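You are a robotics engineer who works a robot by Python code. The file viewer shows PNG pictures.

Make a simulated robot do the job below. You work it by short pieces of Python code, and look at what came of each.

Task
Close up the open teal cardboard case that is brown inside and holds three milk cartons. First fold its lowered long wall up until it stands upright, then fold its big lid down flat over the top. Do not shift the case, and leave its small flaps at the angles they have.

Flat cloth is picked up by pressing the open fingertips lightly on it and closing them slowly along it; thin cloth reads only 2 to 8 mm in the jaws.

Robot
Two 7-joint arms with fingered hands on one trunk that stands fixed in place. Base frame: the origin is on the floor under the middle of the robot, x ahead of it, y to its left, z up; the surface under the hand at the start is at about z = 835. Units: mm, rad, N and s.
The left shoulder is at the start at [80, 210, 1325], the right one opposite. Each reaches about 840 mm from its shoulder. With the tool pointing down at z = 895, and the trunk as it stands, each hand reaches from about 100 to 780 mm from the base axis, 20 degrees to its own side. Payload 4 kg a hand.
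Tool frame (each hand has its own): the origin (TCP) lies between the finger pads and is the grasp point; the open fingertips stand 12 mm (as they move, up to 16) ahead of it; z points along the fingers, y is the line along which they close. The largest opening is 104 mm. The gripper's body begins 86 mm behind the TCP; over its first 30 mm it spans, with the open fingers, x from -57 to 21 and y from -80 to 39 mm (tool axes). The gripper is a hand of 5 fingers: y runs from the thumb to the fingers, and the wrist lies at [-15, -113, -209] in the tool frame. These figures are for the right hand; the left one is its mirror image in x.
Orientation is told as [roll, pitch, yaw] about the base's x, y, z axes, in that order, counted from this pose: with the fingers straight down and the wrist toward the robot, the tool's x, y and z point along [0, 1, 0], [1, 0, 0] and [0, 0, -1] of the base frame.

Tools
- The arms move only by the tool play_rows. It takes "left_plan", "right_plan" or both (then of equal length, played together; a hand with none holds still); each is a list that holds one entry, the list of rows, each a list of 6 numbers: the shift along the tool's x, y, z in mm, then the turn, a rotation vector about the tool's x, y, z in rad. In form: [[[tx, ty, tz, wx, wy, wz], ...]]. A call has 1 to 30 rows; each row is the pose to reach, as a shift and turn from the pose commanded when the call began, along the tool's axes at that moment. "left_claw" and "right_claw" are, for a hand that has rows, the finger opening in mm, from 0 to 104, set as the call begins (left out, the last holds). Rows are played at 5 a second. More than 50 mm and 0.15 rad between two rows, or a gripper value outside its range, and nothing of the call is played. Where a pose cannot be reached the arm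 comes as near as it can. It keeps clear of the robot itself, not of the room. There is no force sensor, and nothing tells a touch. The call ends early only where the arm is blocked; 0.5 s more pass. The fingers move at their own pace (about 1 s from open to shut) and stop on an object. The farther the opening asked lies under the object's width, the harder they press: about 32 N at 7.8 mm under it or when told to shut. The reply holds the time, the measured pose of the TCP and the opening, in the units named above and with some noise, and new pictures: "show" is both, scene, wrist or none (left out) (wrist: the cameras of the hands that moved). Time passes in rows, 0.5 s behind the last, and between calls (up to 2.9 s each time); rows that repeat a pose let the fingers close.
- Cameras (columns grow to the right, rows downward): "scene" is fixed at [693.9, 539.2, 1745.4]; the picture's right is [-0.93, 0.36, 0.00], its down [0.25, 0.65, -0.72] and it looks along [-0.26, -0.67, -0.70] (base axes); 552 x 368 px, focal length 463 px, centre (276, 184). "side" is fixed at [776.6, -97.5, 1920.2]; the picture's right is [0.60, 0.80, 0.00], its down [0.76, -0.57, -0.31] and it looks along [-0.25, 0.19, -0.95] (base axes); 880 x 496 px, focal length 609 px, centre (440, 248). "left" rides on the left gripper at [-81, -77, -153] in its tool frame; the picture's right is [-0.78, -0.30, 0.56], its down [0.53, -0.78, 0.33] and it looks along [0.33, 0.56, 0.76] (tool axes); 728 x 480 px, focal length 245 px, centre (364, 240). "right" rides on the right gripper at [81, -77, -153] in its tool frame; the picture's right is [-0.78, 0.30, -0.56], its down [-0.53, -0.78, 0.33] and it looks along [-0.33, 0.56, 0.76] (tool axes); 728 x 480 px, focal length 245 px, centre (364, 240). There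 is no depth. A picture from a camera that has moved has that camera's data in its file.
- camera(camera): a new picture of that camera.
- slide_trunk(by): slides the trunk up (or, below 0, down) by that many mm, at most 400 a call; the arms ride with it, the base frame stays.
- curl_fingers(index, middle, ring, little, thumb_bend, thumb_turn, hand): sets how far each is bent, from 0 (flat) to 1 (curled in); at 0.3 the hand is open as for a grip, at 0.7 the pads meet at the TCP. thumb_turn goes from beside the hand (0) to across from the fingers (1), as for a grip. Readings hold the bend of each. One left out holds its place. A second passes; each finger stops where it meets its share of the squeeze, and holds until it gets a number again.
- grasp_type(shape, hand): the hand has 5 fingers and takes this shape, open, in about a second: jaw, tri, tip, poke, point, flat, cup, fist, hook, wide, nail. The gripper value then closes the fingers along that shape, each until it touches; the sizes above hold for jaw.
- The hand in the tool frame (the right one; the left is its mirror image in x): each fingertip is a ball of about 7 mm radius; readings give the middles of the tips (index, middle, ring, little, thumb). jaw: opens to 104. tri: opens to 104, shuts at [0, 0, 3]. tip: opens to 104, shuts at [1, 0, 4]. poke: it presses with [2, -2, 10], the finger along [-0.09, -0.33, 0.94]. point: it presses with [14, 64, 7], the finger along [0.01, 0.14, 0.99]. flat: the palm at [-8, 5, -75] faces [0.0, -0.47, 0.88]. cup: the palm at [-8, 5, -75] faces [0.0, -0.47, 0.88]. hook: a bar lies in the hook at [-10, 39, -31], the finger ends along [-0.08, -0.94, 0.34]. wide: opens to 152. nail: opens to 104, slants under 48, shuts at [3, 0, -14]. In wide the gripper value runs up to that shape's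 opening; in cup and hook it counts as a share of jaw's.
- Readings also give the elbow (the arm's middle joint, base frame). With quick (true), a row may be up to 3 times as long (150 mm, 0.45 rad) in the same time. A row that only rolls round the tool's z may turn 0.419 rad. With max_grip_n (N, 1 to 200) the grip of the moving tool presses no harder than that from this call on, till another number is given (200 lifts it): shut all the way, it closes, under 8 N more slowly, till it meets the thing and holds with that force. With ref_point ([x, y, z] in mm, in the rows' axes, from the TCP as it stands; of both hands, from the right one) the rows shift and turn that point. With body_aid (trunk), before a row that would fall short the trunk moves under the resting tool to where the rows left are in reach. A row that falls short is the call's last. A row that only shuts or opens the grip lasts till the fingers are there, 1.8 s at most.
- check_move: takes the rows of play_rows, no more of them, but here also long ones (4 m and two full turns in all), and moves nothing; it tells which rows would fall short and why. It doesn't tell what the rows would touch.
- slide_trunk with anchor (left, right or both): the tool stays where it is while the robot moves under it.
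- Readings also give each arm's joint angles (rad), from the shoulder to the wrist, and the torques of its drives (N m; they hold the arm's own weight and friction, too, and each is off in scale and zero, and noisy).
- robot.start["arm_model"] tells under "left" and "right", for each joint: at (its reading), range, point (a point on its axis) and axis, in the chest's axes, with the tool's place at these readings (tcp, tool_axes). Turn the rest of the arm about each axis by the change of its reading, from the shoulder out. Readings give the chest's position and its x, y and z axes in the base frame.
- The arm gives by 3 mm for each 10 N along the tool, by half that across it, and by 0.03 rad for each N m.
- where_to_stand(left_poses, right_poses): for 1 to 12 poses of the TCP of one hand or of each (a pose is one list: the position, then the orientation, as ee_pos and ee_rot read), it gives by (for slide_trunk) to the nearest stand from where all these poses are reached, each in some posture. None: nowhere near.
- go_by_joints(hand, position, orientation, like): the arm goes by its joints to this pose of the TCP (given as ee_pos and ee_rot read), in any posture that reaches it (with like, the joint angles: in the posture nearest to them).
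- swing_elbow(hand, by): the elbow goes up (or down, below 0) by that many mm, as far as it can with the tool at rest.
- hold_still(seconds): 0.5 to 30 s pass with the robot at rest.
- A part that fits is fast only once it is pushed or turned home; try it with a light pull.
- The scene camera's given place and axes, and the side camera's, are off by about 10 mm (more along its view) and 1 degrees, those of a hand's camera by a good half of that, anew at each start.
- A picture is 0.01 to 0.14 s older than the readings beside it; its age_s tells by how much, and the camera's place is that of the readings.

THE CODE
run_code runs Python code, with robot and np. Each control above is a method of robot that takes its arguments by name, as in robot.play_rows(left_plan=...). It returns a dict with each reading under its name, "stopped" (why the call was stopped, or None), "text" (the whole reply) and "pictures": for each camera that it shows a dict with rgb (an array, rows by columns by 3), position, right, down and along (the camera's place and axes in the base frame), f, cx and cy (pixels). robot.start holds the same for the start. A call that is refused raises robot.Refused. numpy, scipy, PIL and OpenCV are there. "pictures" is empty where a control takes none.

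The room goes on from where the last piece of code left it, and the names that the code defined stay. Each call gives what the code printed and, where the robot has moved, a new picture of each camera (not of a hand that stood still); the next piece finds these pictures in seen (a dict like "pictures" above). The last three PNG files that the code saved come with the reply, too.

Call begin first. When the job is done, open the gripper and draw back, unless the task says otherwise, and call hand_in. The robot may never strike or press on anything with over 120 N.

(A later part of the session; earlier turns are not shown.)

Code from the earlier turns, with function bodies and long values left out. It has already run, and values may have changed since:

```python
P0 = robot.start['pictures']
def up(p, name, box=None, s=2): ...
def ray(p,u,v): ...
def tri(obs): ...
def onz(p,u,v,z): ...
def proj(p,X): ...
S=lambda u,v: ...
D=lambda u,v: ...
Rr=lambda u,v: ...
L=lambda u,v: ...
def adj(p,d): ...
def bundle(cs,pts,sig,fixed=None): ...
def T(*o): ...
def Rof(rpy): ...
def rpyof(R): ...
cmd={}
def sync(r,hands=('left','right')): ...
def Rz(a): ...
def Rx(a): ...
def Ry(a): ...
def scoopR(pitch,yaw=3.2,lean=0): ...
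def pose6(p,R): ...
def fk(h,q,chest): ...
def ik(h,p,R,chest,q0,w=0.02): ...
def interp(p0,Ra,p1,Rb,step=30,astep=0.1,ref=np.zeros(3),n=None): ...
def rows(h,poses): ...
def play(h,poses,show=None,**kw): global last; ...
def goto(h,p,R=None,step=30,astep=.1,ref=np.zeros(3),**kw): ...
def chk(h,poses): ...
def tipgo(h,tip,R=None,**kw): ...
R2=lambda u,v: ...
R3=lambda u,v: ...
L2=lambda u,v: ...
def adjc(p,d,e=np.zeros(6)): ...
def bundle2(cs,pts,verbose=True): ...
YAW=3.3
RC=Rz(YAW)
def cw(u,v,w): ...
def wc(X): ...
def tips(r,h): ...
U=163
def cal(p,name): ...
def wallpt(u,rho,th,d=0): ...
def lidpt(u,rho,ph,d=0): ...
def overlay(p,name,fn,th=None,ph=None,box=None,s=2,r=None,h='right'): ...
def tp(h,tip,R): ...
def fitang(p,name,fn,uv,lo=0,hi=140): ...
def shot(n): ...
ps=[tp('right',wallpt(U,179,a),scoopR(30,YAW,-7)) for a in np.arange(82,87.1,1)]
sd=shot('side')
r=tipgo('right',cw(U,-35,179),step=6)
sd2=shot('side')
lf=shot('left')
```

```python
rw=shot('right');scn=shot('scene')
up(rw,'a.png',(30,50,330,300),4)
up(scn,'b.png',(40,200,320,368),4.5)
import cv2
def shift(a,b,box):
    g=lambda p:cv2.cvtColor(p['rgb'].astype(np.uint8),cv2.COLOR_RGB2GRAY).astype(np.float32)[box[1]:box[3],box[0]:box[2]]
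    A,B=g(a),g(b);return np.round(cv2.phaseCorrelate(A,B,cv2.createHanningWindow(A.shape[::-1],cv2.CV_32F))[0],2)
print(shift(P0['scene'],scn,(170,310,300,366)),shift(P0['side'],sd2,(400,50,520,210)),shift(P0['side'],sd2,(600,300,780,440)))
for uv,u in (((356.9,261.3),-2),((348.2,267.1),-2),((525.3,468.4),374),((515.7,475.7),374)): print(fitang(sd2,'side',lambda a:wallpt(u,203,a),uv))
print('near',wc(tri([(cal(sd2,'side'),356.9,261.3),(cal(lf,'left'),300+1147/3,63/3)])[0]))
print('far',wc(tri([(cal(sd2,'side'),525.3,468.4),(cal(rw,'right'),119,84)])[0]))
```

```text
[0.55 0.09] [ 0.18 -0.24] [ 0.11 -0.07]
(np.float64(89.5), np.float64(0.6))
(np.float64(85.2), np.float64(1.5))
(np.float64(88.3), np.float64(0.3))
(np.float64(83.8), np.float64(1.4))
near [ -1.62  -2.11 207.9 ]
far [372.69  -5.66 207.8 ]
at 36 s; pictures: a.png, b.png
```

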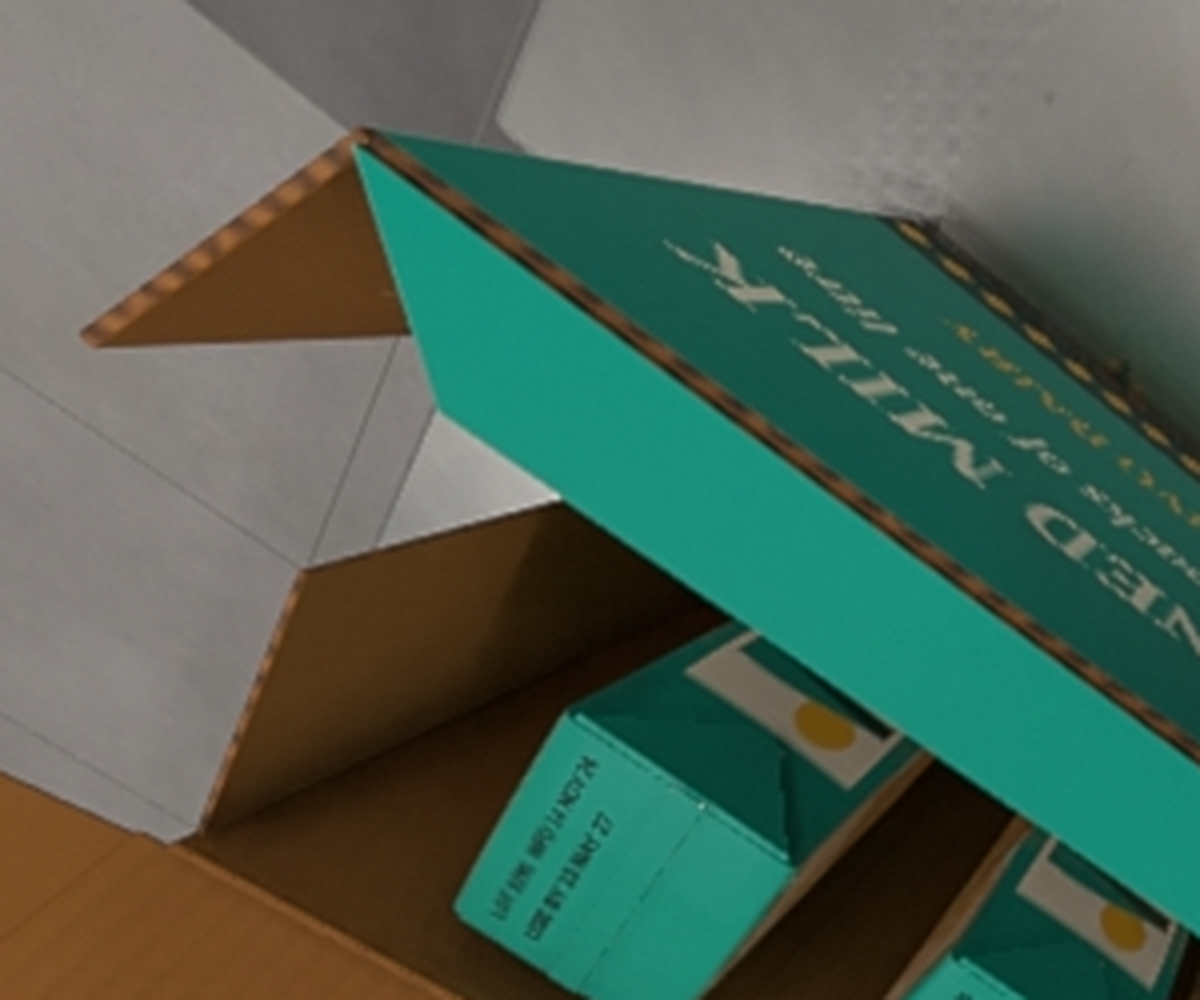

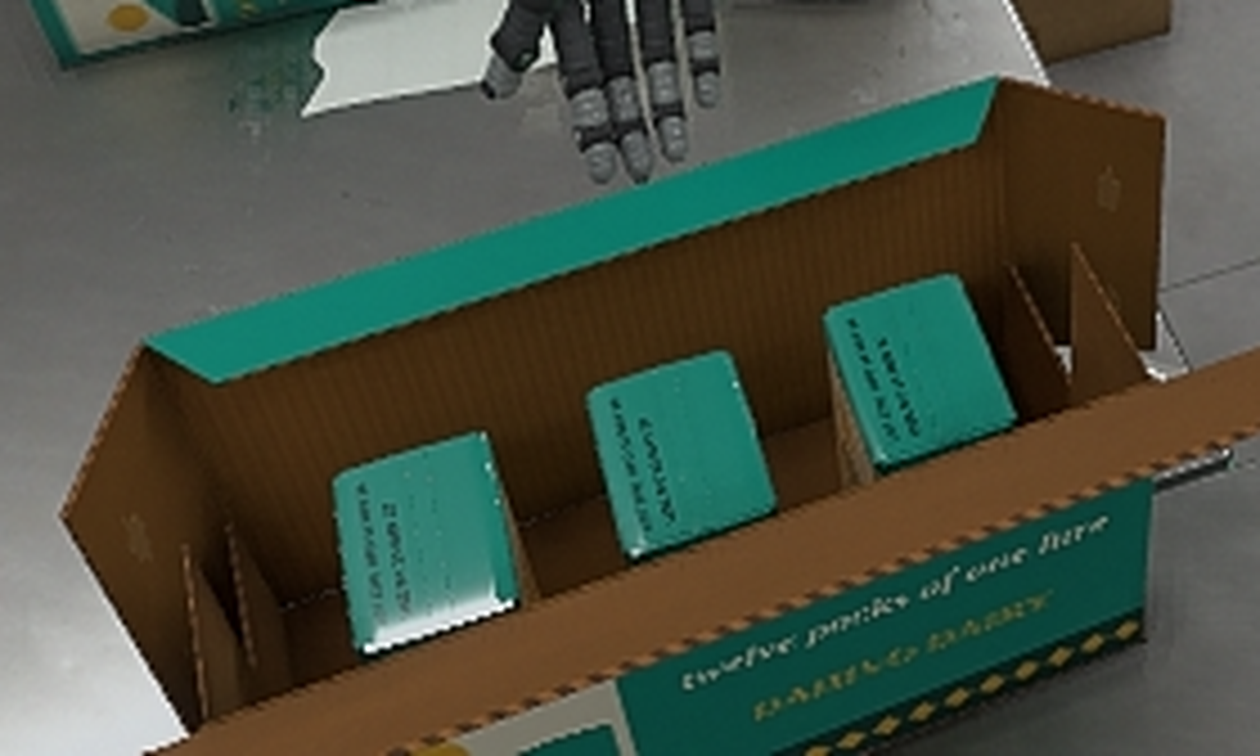

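```python
print(wc(onz(cal(rw,'right'),30+895/4,50+218/4,842)))
r=tipgo('right',cw(U-20,-130,200),scoopR(30,YAW,-10),step=20)
r=robot.grasp_type(shape='flat',hand='left')
r=robot.curl_fingers(index=.28,middle=.28,ring=.28,little=.28,hand='left');print(r['left_bend'],r['left_fingertips'],r['chest position'])
sync(r,('left',))
def scoopL(pitch,yaw=YAW,lean=-8):
    c,s=np.cos(np.radians(pitch)),np.sin(np.radians(pitch))
    return Rz(yaw)@Ry(lean)@np.array([[-1,0,0],[0,s,-c],[0,-c,-s]]).T
UL=160
def pit(ph): return np.interp(ph,[0,90,130],[52,26,20])
chest=np.array(r['chest position']);q=np.array(r['left_joint angles'])
for ph in (140,129,110,90,60,30,0):
    p,R=tp('left',lidpt(UL,150,ph,11),scoopL(pit(ph)));q,e,P=ik('left',p,R,chest,q);print(ph,q,round(e,1),P[3].round(),P[5].round())
pA=tp('left',cw(130,420,360),scoopL(20))
psL=interp(*cmd['left'],*pA)
for p,R in psL[::3]: print([(p+R@np.array(t)).round() for t in ([11,62,3],[-41,56,-47],[-81,-77,-153])])
chk('left',psL)
```

```text
[378.72   5.11  -2.  ]
right t 37.8 pos [637.0, -148.5, 1099.4] err [-1.9 -0.8 -0.9] [ 0.  1. -0.] stopped None
[0.29, 0.25, 0.28, 0.27, 0.32, 0.11] [[-6.1, 61.3, 2.4], [11.4, 67.6, 3.2], [28.7, 62.3, 0.6], [47.9, 58.3, -18.5], [-41.0, 56.1, -45.5]] [2.5, -0.2, 1248.8]
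140 [ 0.65  1.66 -1.14  0.68  1.85 -1.71  1.73] 0.0 [ 306.  406. 1267.] [ 587.  387. 1373.]
129 [ 0.61  1.69 -1.12  0.68  1.85 -1.72  1.78] 0.0 [ 312.  397. 1278.] [ 588.  367. 1395.]
110 [ 0.52  1.76 -1.1   0.68  1.81 -1.74  1.89] 0.0 [ 327.  373. 1296.] [ 590.  314. 1429.]
90 [ 0.4   1.79 -1.09  0.68  1.74 -1.74  2.  ] 0.0 [ 343.  341. 1307.] [ 593.  250. 1448.]
60 [ 0.15  1.81 -1.14  0.61  1.56 -1.73  2.13] 0.0 [ 366.  272. 1314.] [ 597.  135. 1447.]
30 [-0.09  1.76 -1.18  0.48  1.36 -1.71  2.19] 0.0 [ 375.  201. 1298.] [ 602.   35. 1405.]
0 [-0.28  1.64 -1.13  0.32  1.1  -1.66  2.2 ] 0.0 [ 371.  143. 1263.] [ 606.  -32. 1333.]
[array([ 403.,  355., 1225.]), array([ 403.,  305., 1278.]), array([ 278.,  263., 1392.])]
[array([ 440.,  367., 1219.]), array([ 456.,  329., 1279.]), array([ 357.,  284., 1415.])]
[array([ 474.,  377., 1213.]), array([ 504.,  353., 1275.]), array([ 432.,  314., 1429.])]
[array([ 505.,  382., 1208.]), array([ 546.,  376., 1267.]), array([ 502.,  352., 1434.])]
[array([ 535.,  383., 1204.]), array([ 583.,  396., 1257.]), array([ 563.,  394., 1431.])]
[array([ 564.,  379., 1203.]), array([ 614.,  411., 1245.]), array([ 614.,  436., 1418.])]
[array([ 595.,  372., 1204.]), array([ 640.,  420., 1234.]), array([ 654.,  475., 1399.])]
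every row is in reach
left fingertips at the last pose, as now bent (base frame): [[611.0, 375.0, 1208.0], [595.0, 375.0, 1198.0], [578.0, 375.0, 1202.0], [555.0, 391.0, 1210.0], [640.0, 420.0, 1233.0]]
at 40 s; pictures: scene, right, left, side
```

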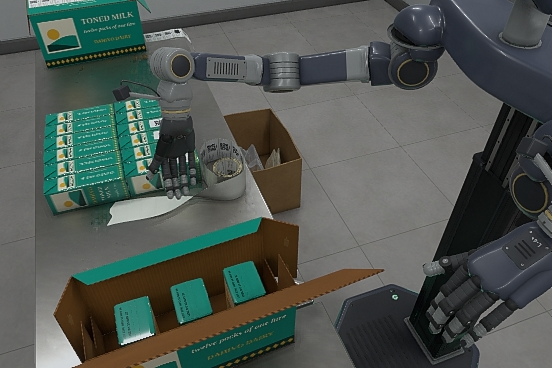

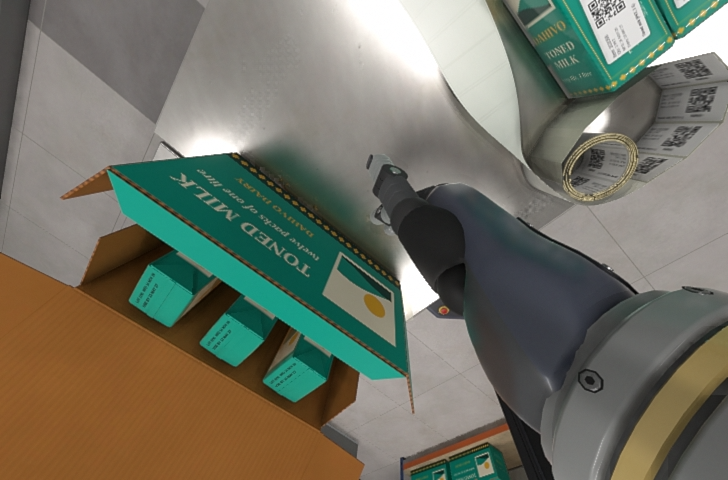

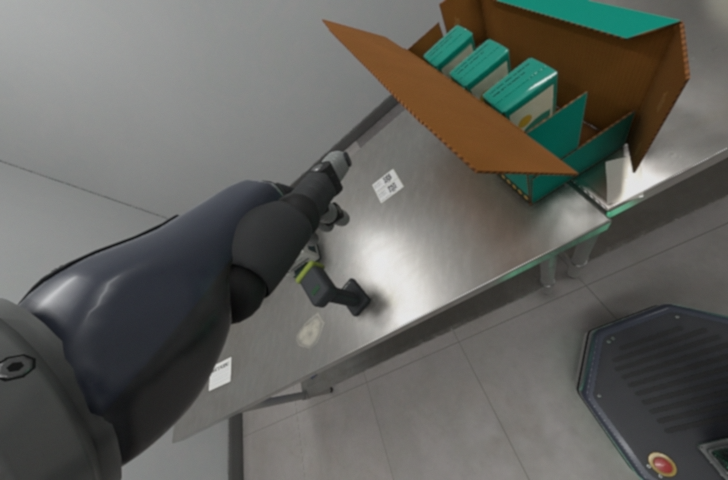

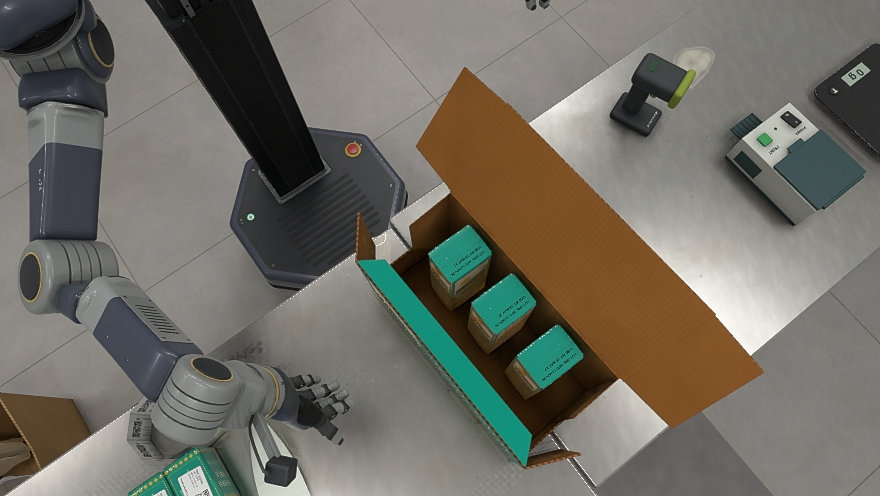

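```python
rw2=shot('right')
r=play('left',psL,show='both')
print(r['left_joint angles'],r['left_bend'],r['chest position'])
up(rw2,'a.png',(50,130,430,430),3.6)
```

```text
left t 44.5 pos [599.7, 355.1, 1263.3] err [ 1.4  0.9 -0.9] [-0. -3.  1.] stopped None
[0.698, 1.836, -0.963, 0.29, 1.703, -2.005, 1.426] [0.29, 0.28, 0.28, 0.27, 0.33, 0.15] [3.7, 1.6, 1241.8]
at 44 s; pictures: scene, left, side, a.png
```

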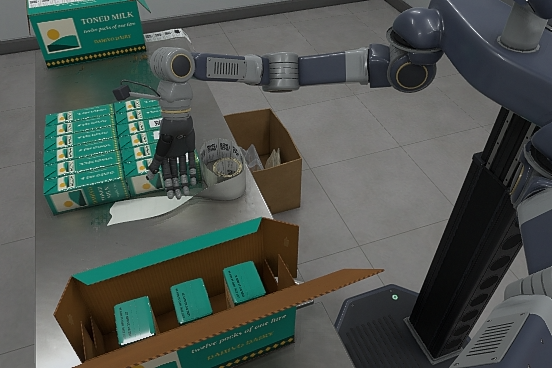

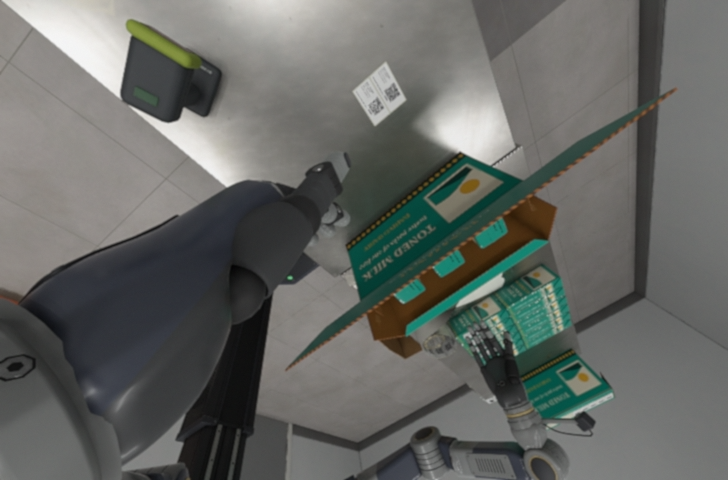

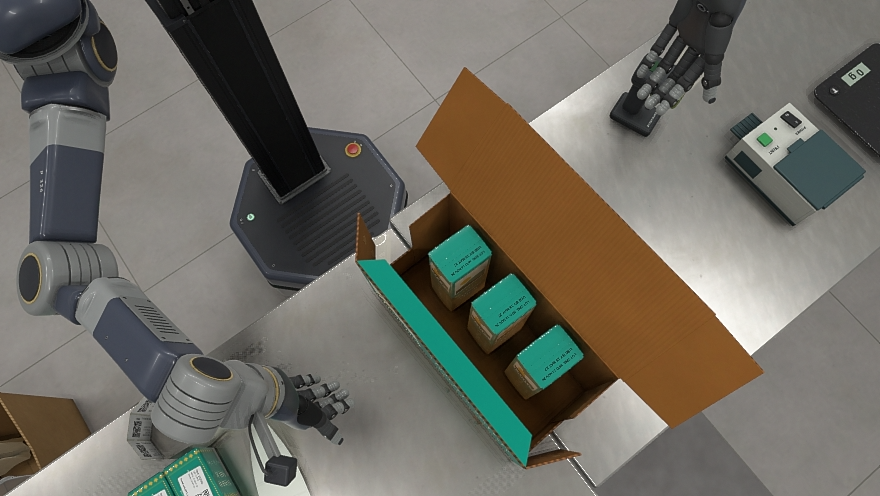

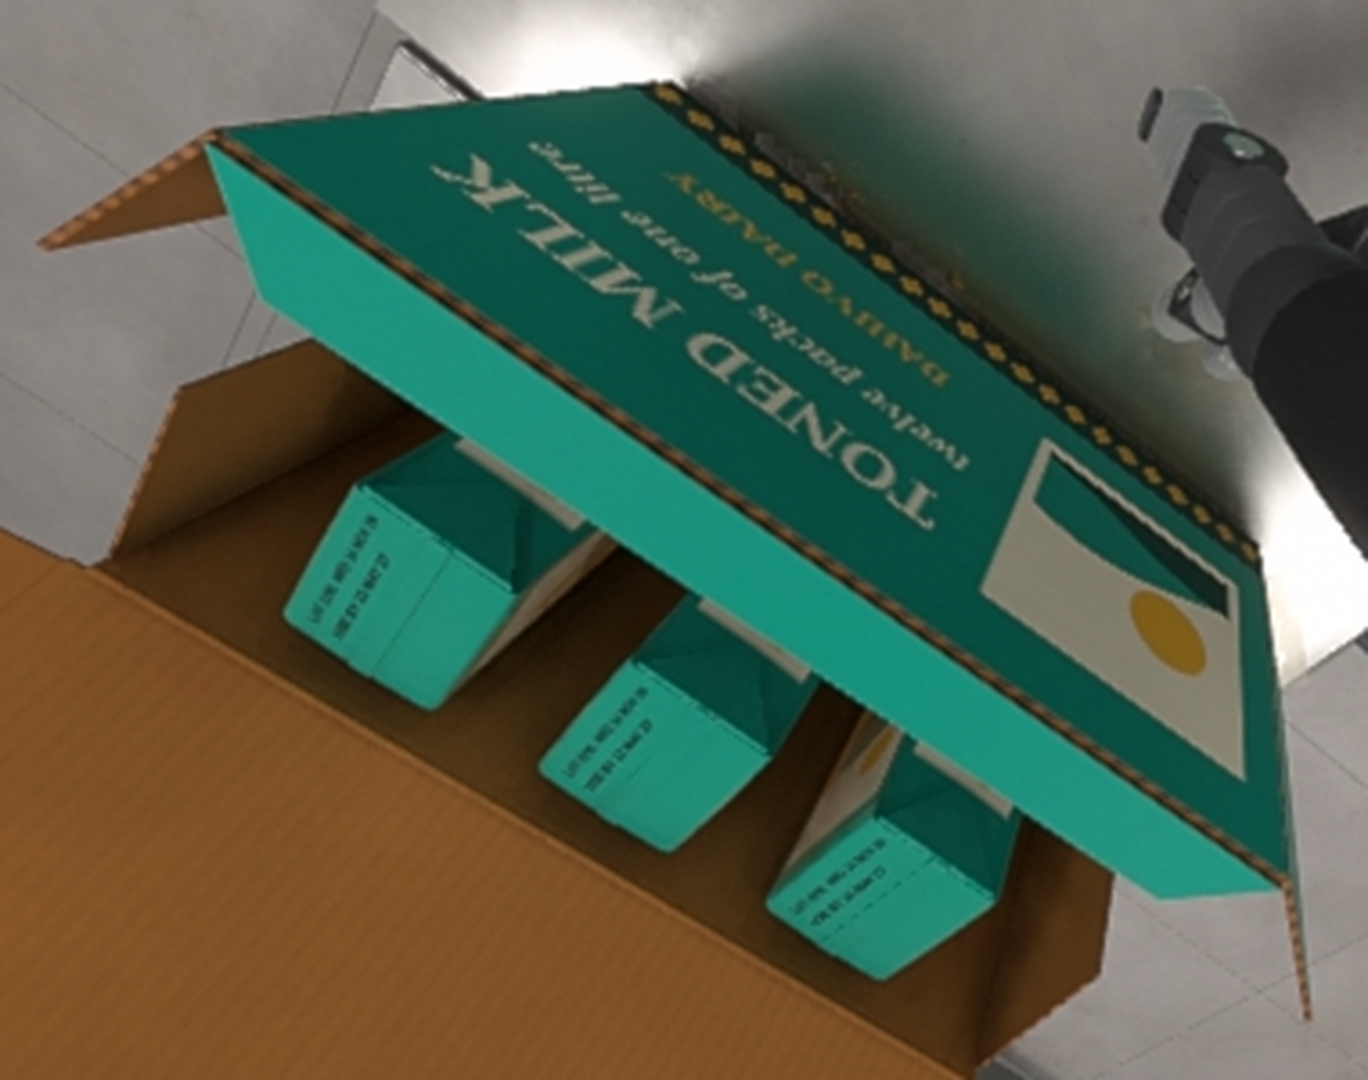

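```python
c=cal(rw2,'right');f=lambda u,v:ray(c,50+u/3.6,130+v/3.6)[1]
n1=np.cross(f(220,130),f(665,81));n2=np.cross(f(1287,876),f(1259,550));d=np.cross(n1,n2);d/=np.linalg.norm(d);d*=np.sign(d[2])
d=RC.T@d;print(d,np.degrees(np.arctan2(d[2],-d[1])))
c1=cal(rw,'right')
print(wc(tri([(c,50+665/3.6,130+81/3.6),(c1,30+910/4,50+218/4)])[0]),wc(tri([(c,50+220/3.6,130+130/3.6),(c1,30+368/4,50+129/4)])[0]))
UL=145
def pit(ph): return np.interp(ph,[0,90,130],[46,26,21])
def lidpose(ph,d=11,rho=150): return tp('left',lidpt(UL,rho,ph,d),scoopL(pit(ph),YAW,-9))
psA=interp(*cmd['left'],*lidpose(143),step=20)
chk('left',psA+[lidpose(a) for a in range(135,-1,-9)])
```

```text
[-0.   -0.04  1.  ] 87.72817935037864
[371.46  -0.98   7.2 ] [376.07  -4.36 201.8 ]
every row is in reach
left fingertips at the last pose, as now bent (base frame): [[650.0, -21.0, 1065.0], [633.0, -22.0, 1061.0], [616.0, -20.0, 1060.0], [593.0, -11.0, 1075.0], [676.0, 10.0, 1108.0]]
at 44 s; pictures: scene, side
```

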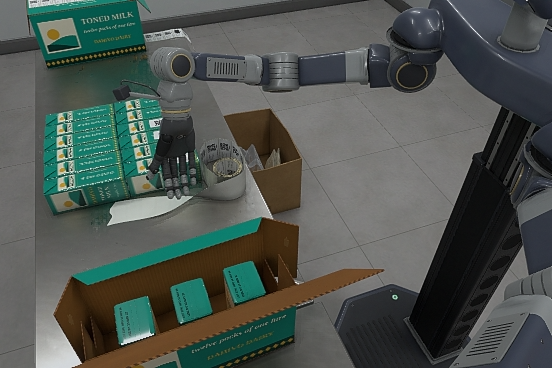

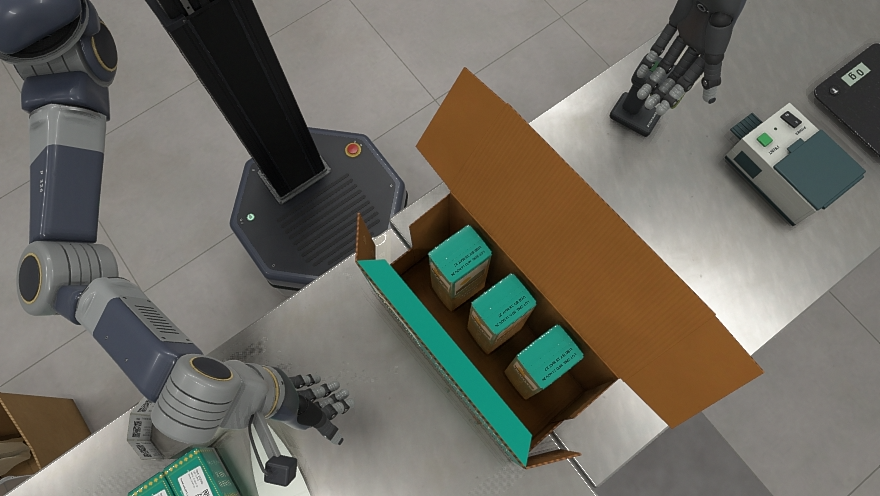

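```python
r=tipgo('right',cw(U,-22,179),scoopR(30,YAW,-7),step=18)
r=tipgo('right',cw(U,-11,179),step=3);print(tips(r,'right')[1],r['right_joint torques'])
r=tipgo('right',cw(U,-5.5,179),step=1.5);print(tips(r,'right')[1],r['right_bend'],r['right_joint torques'])
sdA=shot('side')
r=tipgo('right',cw(U,-30,179),step=8)
r=tipgo('right',cw(U-20,-150,200),scoopR(30,YAW,-10),step=20)
sd3=shot('side');rw3=shot('right')
print('wall in touch',shift(sd2,sdA,(470,410,590,480)),'after',shift(sd2,sd3,(470,410,540,480)),'case',shift(P0['side'],sd3,(400,50,520,210)),shift(P0['side'],sd3,(600,300,780,440)))
overlay(sd3,'side','b.png',th=90,ph=129,box=(320,160,640,496),s=3.2)
up(rw3,'a.png',(50,130,430,430),3.6)
```

```text
right t 46.7 pos [655.0, -38.7, 1077.4] err [-0.5 -0.1 -1.7] [ 0.  5. -4.] stopped None
right t 47.8 pos [653.5, -26.9, 1078.8] err [-1.4  0.7 -0.3] [ 0.  4. -4.] stopped None
[161.88 -10.57 178.61] [-0.52, 15.51, 2.23, 1.9, 0.14, 0.16, 0.05]
right t 49.1 pos [653.6, -22.7, 1078.8] err [-1.  -0.6 -0.3] [-2.  6. -1.] stopped None
[160.75  -6.07 177.32] [0.28, 0.28, 0.28, 0.28, 0.33, 0.16] [-0.2, 15.52, 2.64, 2.05, 0.34, 0.06, -0.02]
right t 50.2 pos [655.7, -48.3, 1078.7] err [-0.3 -1.7 -0.4] [ 1.  6. -2.] stopped None
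right t 52.8 pos [641.2, -166.1, 1099.6] err [ 1.2  1.6 -0.7] [1. 7. 2.] stopped None
wall in touch [ 0.9  -0.38] after [ 1.87 -1.15] case [ 0.18 -0.14] [ 0.12 -0.08]
at 53 s; pictures: scene, right, side, b.png, a.png
```

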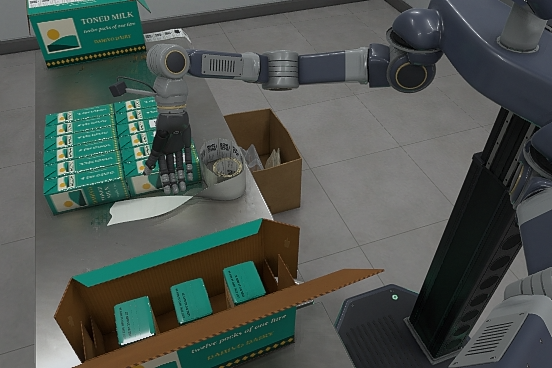

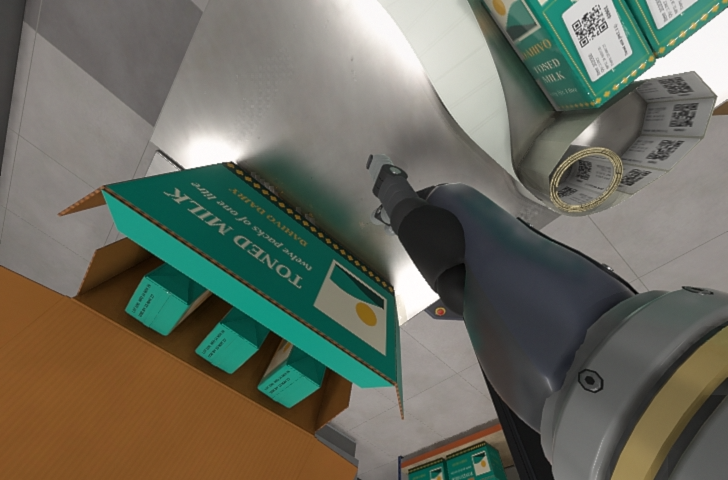

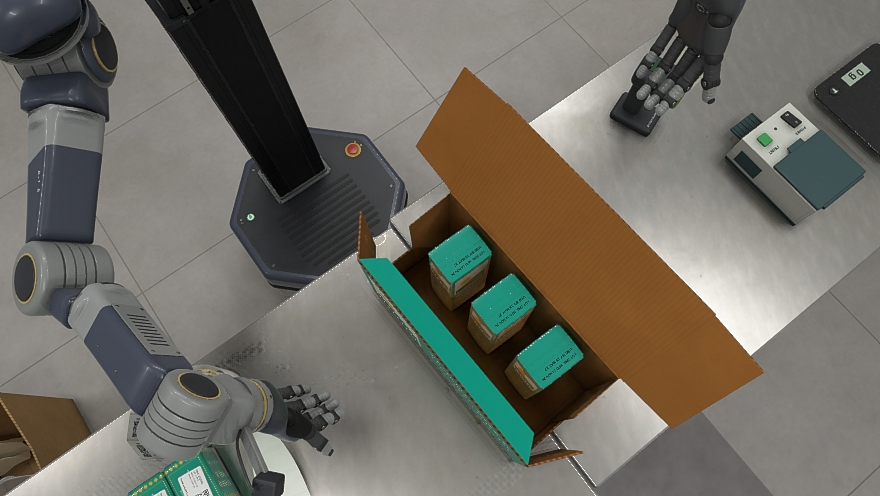

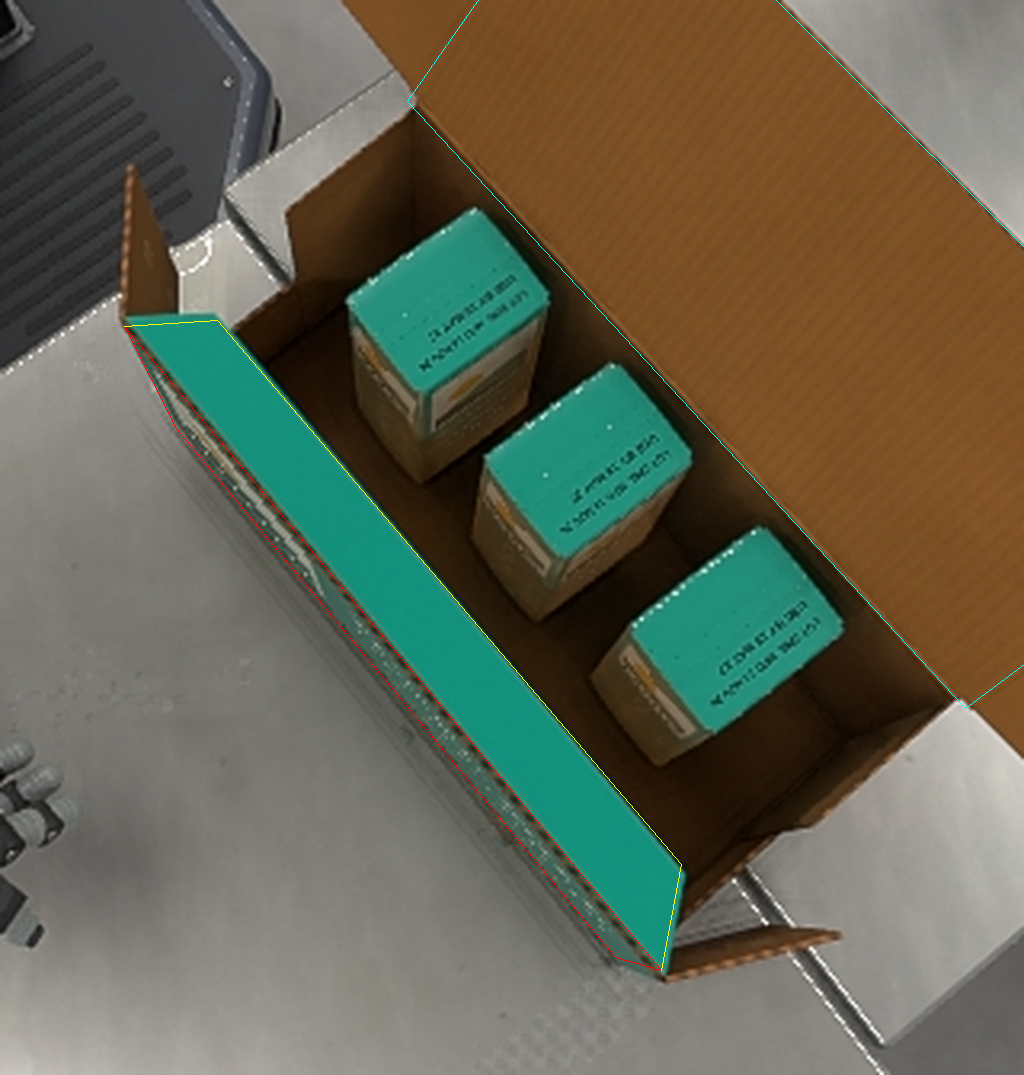

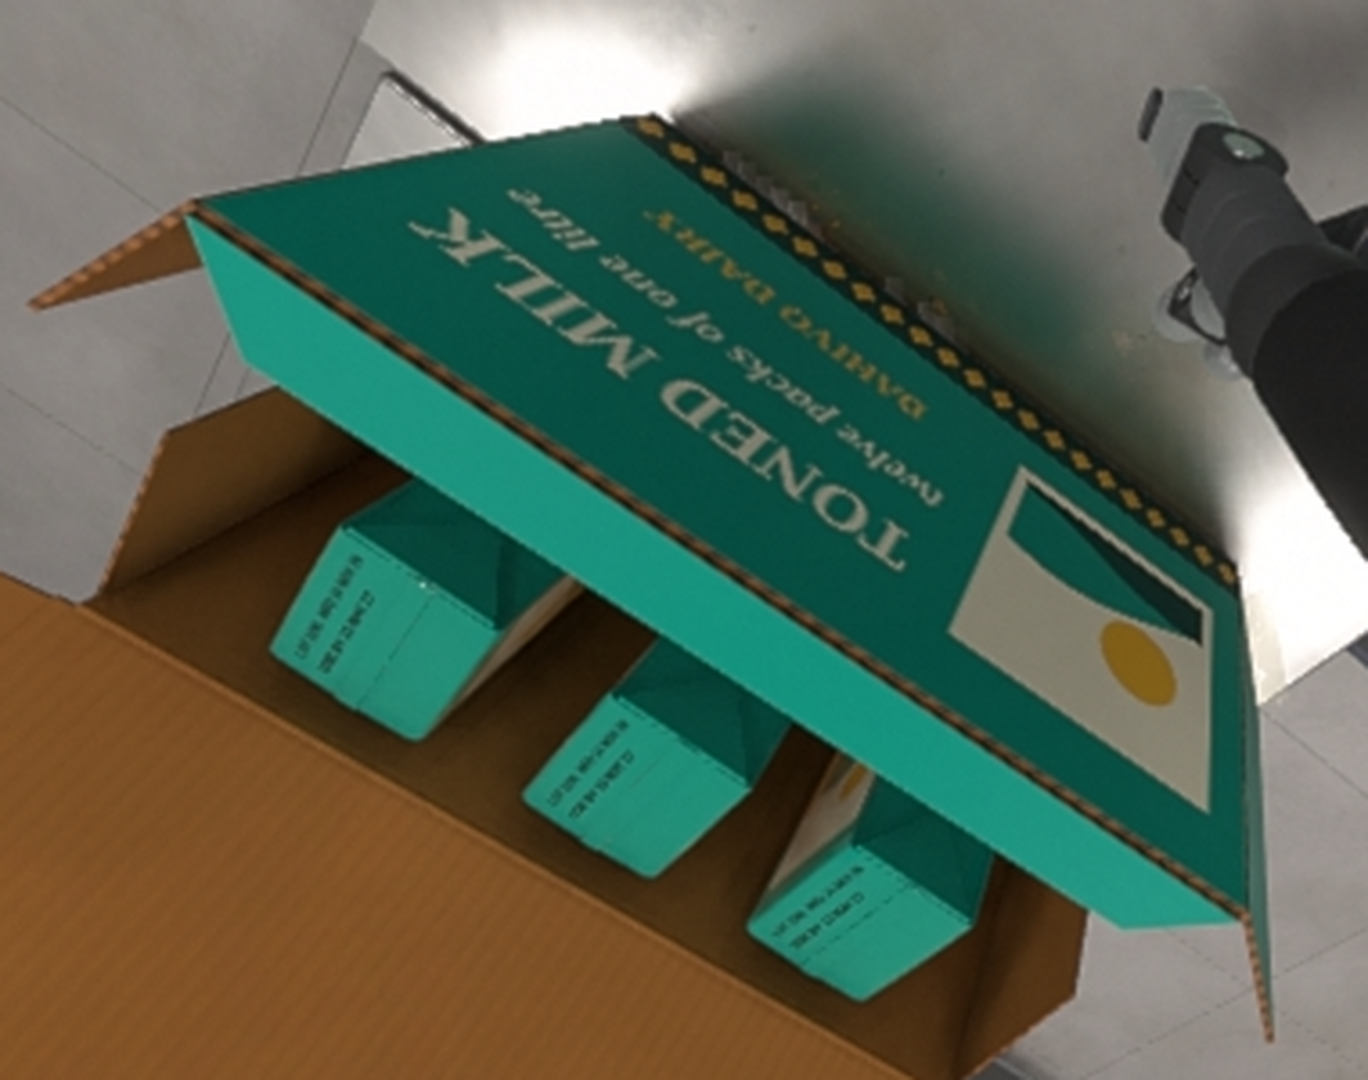

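```python
rr=robot.hold_still(seconds=.5);print(np.array(rr['left_ee_pos'])-cmd['left'][0])
ps=interp(*cmd['left'],*tp('left',cw(UL,335,305),scoopL(21,YAW,-9)),step=18)
ps+=[lidpose(a) for a in (141,138,135,133)]
r=play('left',ps,show='both');print(tips(r,'left'))
overlay(r['pictures']['left'],'left','a.png',th=90,ph=129,box=(200,50,728,450),s=2.4,r=r,h='left')
r=play('left',[lidpose(a) for a in np.arange(131,99,-2)],show='both');print(tips(r,'left'),r['left_bend'],r['left_joint torques'])
sd=shot('side');print(shift(P0['side'],sd,(425,220,590,400)))
overlay(sd,'side','b.png',th=90,ph=100,box=(320,20,780,496),s=2.4,r=r,h='left')
```

```text
[ 1.4  -0.67 -0.95]
left t 56.2 pos [621.6, 217.7, 1210.9] err [ 1.4 -0.1 -1.3] [-3.  0. -2.] stopped None
[[162.98 283.68 310.42]
 [146.4  283.45 307.06]
 [128.65 285.76 304.7 ]
 [108.06 302.21 312.11]
 [192.97 327.24 337.49]]
left t 59.8 pos [625.2, 143.6, 1254.2] err [0.5 0.3 0.4] [ 3. -2.  2.] stopped None
[[161.98 215.2  354.77]
 [145.49 212.18 352.18]
 [127.78 215.47 349.56]
 [106.95 231.1  358.01]
 [191.47 255.51 385.23]] [0.29, 0.29, 0.28, 0.28, 0.33, 0.16] [-1.53, 16.1, 3.56, 0.67, 0.39, 0.56, -0.12]
[-0.04  0.01]
at 60 s; pictures: scene, left, side, a.png, b.png
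```

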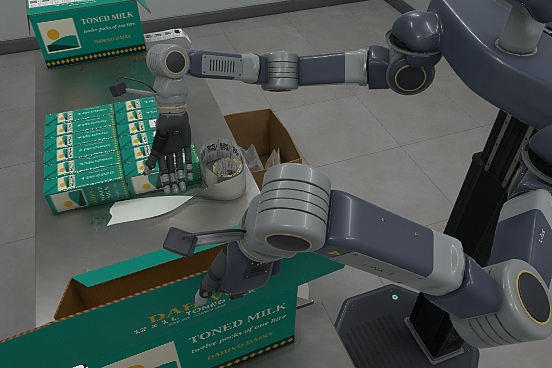

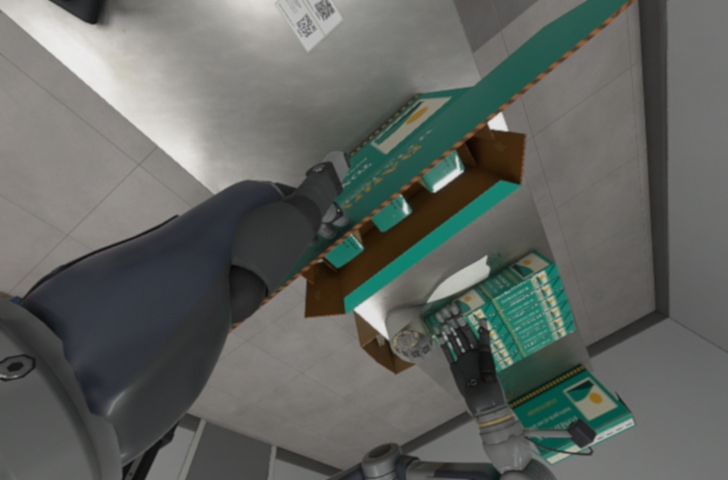

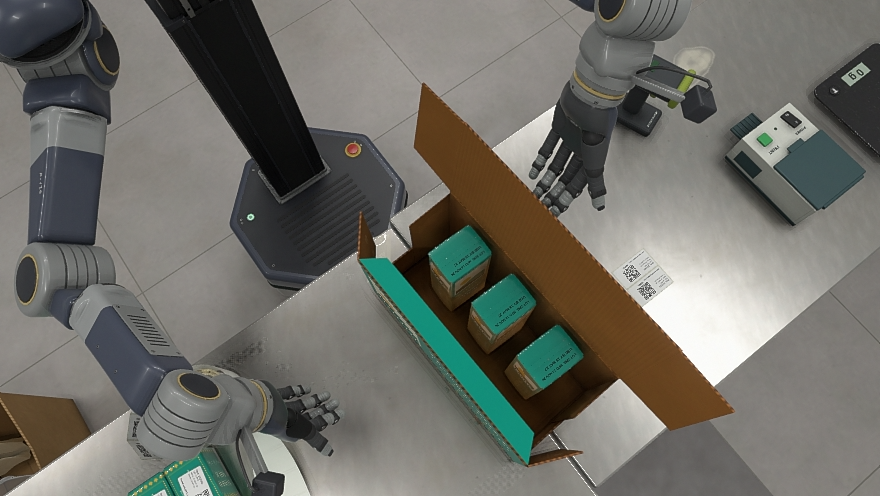

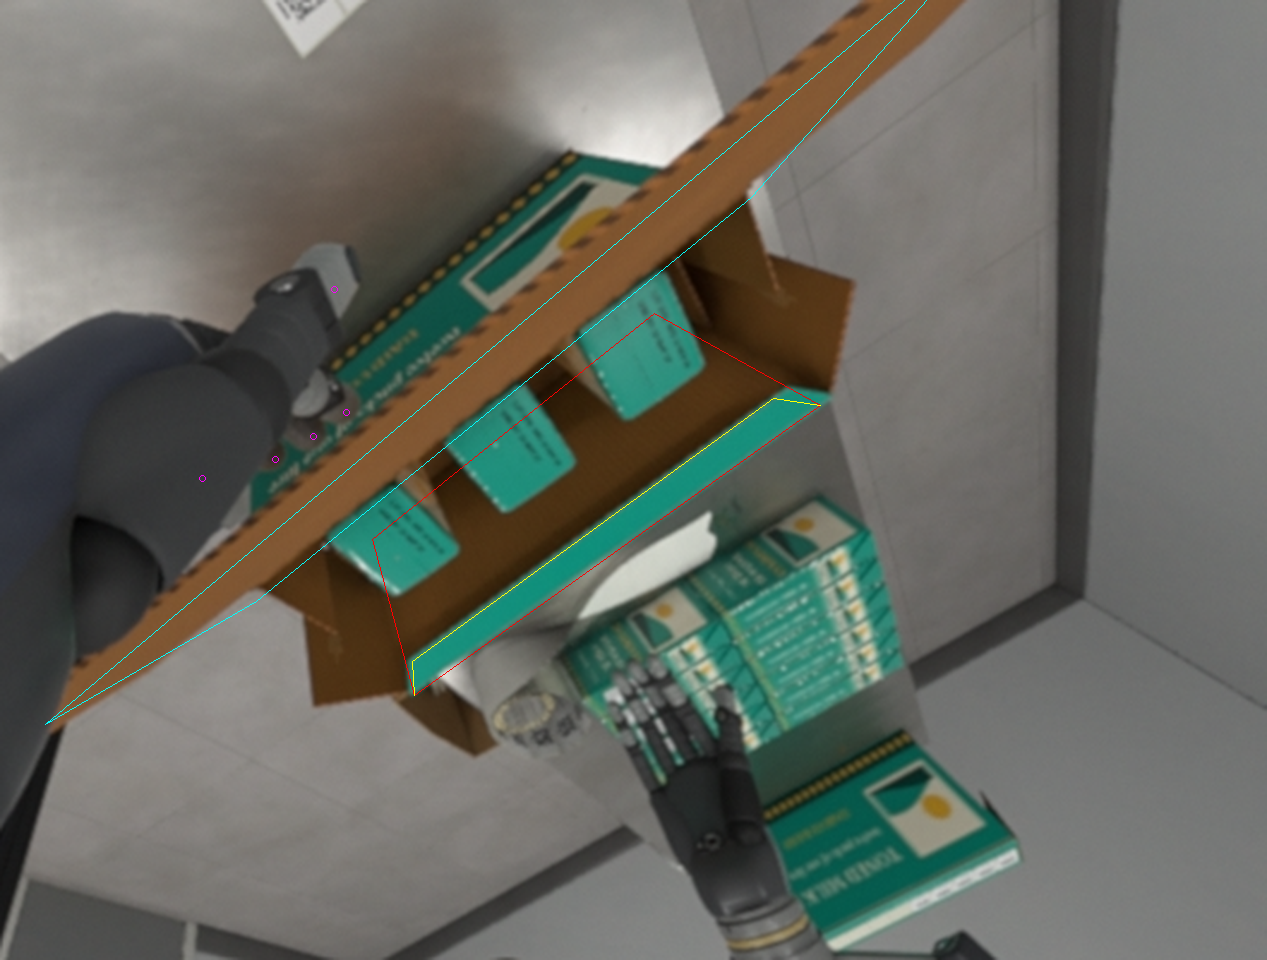

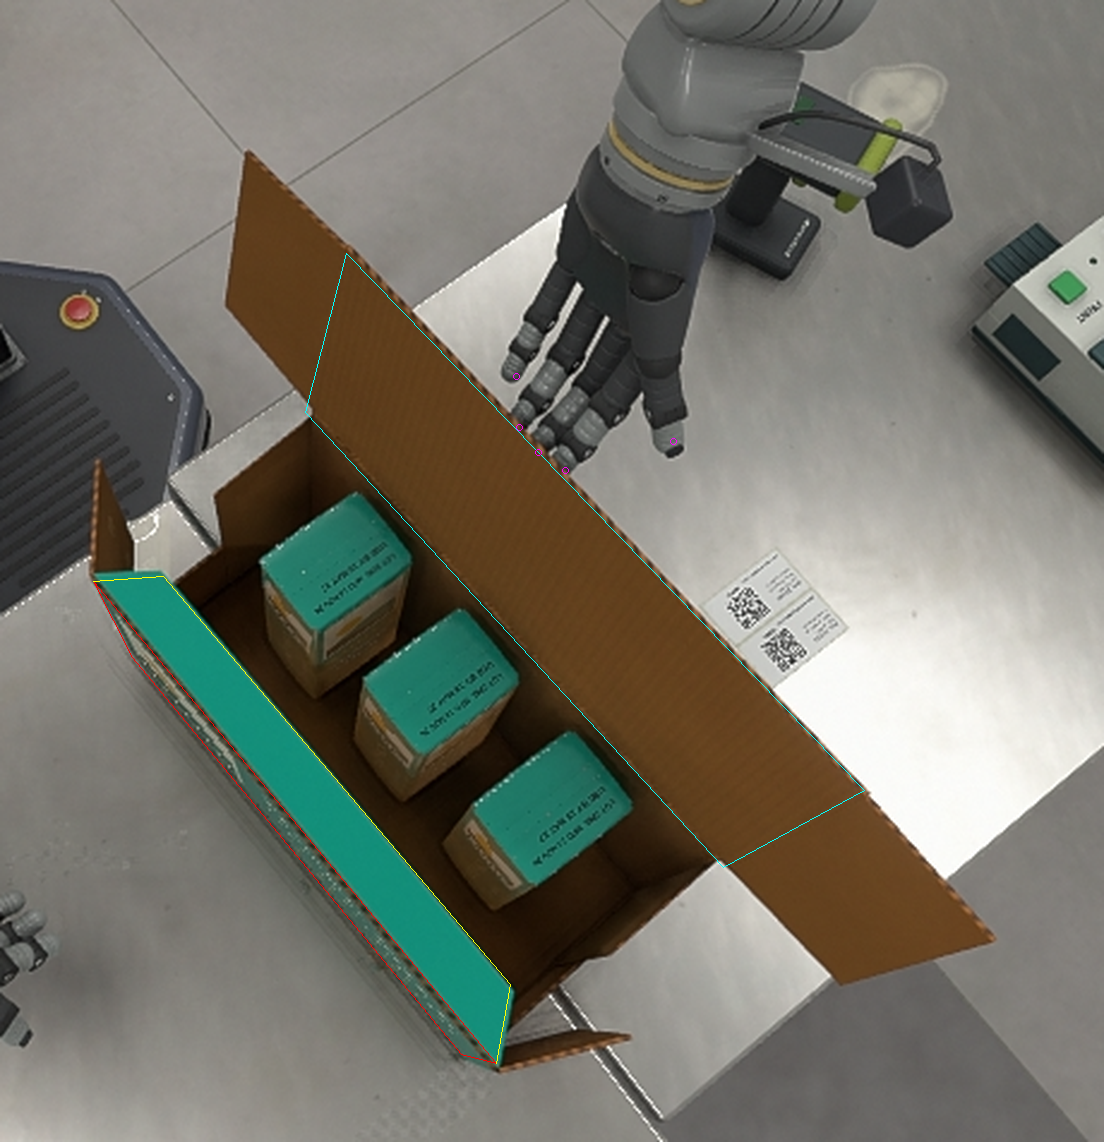

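```python
r=play('left',[lidpose(a) for a in np.arange(99,44,-2)],show='both');print(tips(r,'left'),r['left_bend'],r['left_joint torques'],r['left_joint angles'],r['left_elbow'])
sd=shot('side');rw=shot('right')
overlay(sd,'side','b.png',th=90,ph=45,box=(300,60,760,496),s=2.4,r=r,h='left')
overlay(rw,'right','a.png',th=90,ph=45,box=(0,120,480,480),s=2.6,r=r,h='left')
```

```text
left t 66.3 pos [634.7, -5.0, 1217.4] err [ 0.6 -0.   0.5] [-4.  1. -2.] stopped None
[[162.    74.33 324.76]
 [145.36  74.64 319.85]
 [127.73  77.   318.65]
 [106.55  90.2  329.9 ]
 [190.54 111.3  361.22]] [0.29, 0.28, 0.28, 0.28, 0.33, 0.16] [-0.98, 15.98, 3.6, 0.34, 0.05, 0.54, -0.09] [0.14, 1.787, -1.133, 0.752, 1.536, -1.712, 2.265] [369.8, 271.3, 1294.4]
at 66 s; pictures: scene, left, side, b.png, a.png
```

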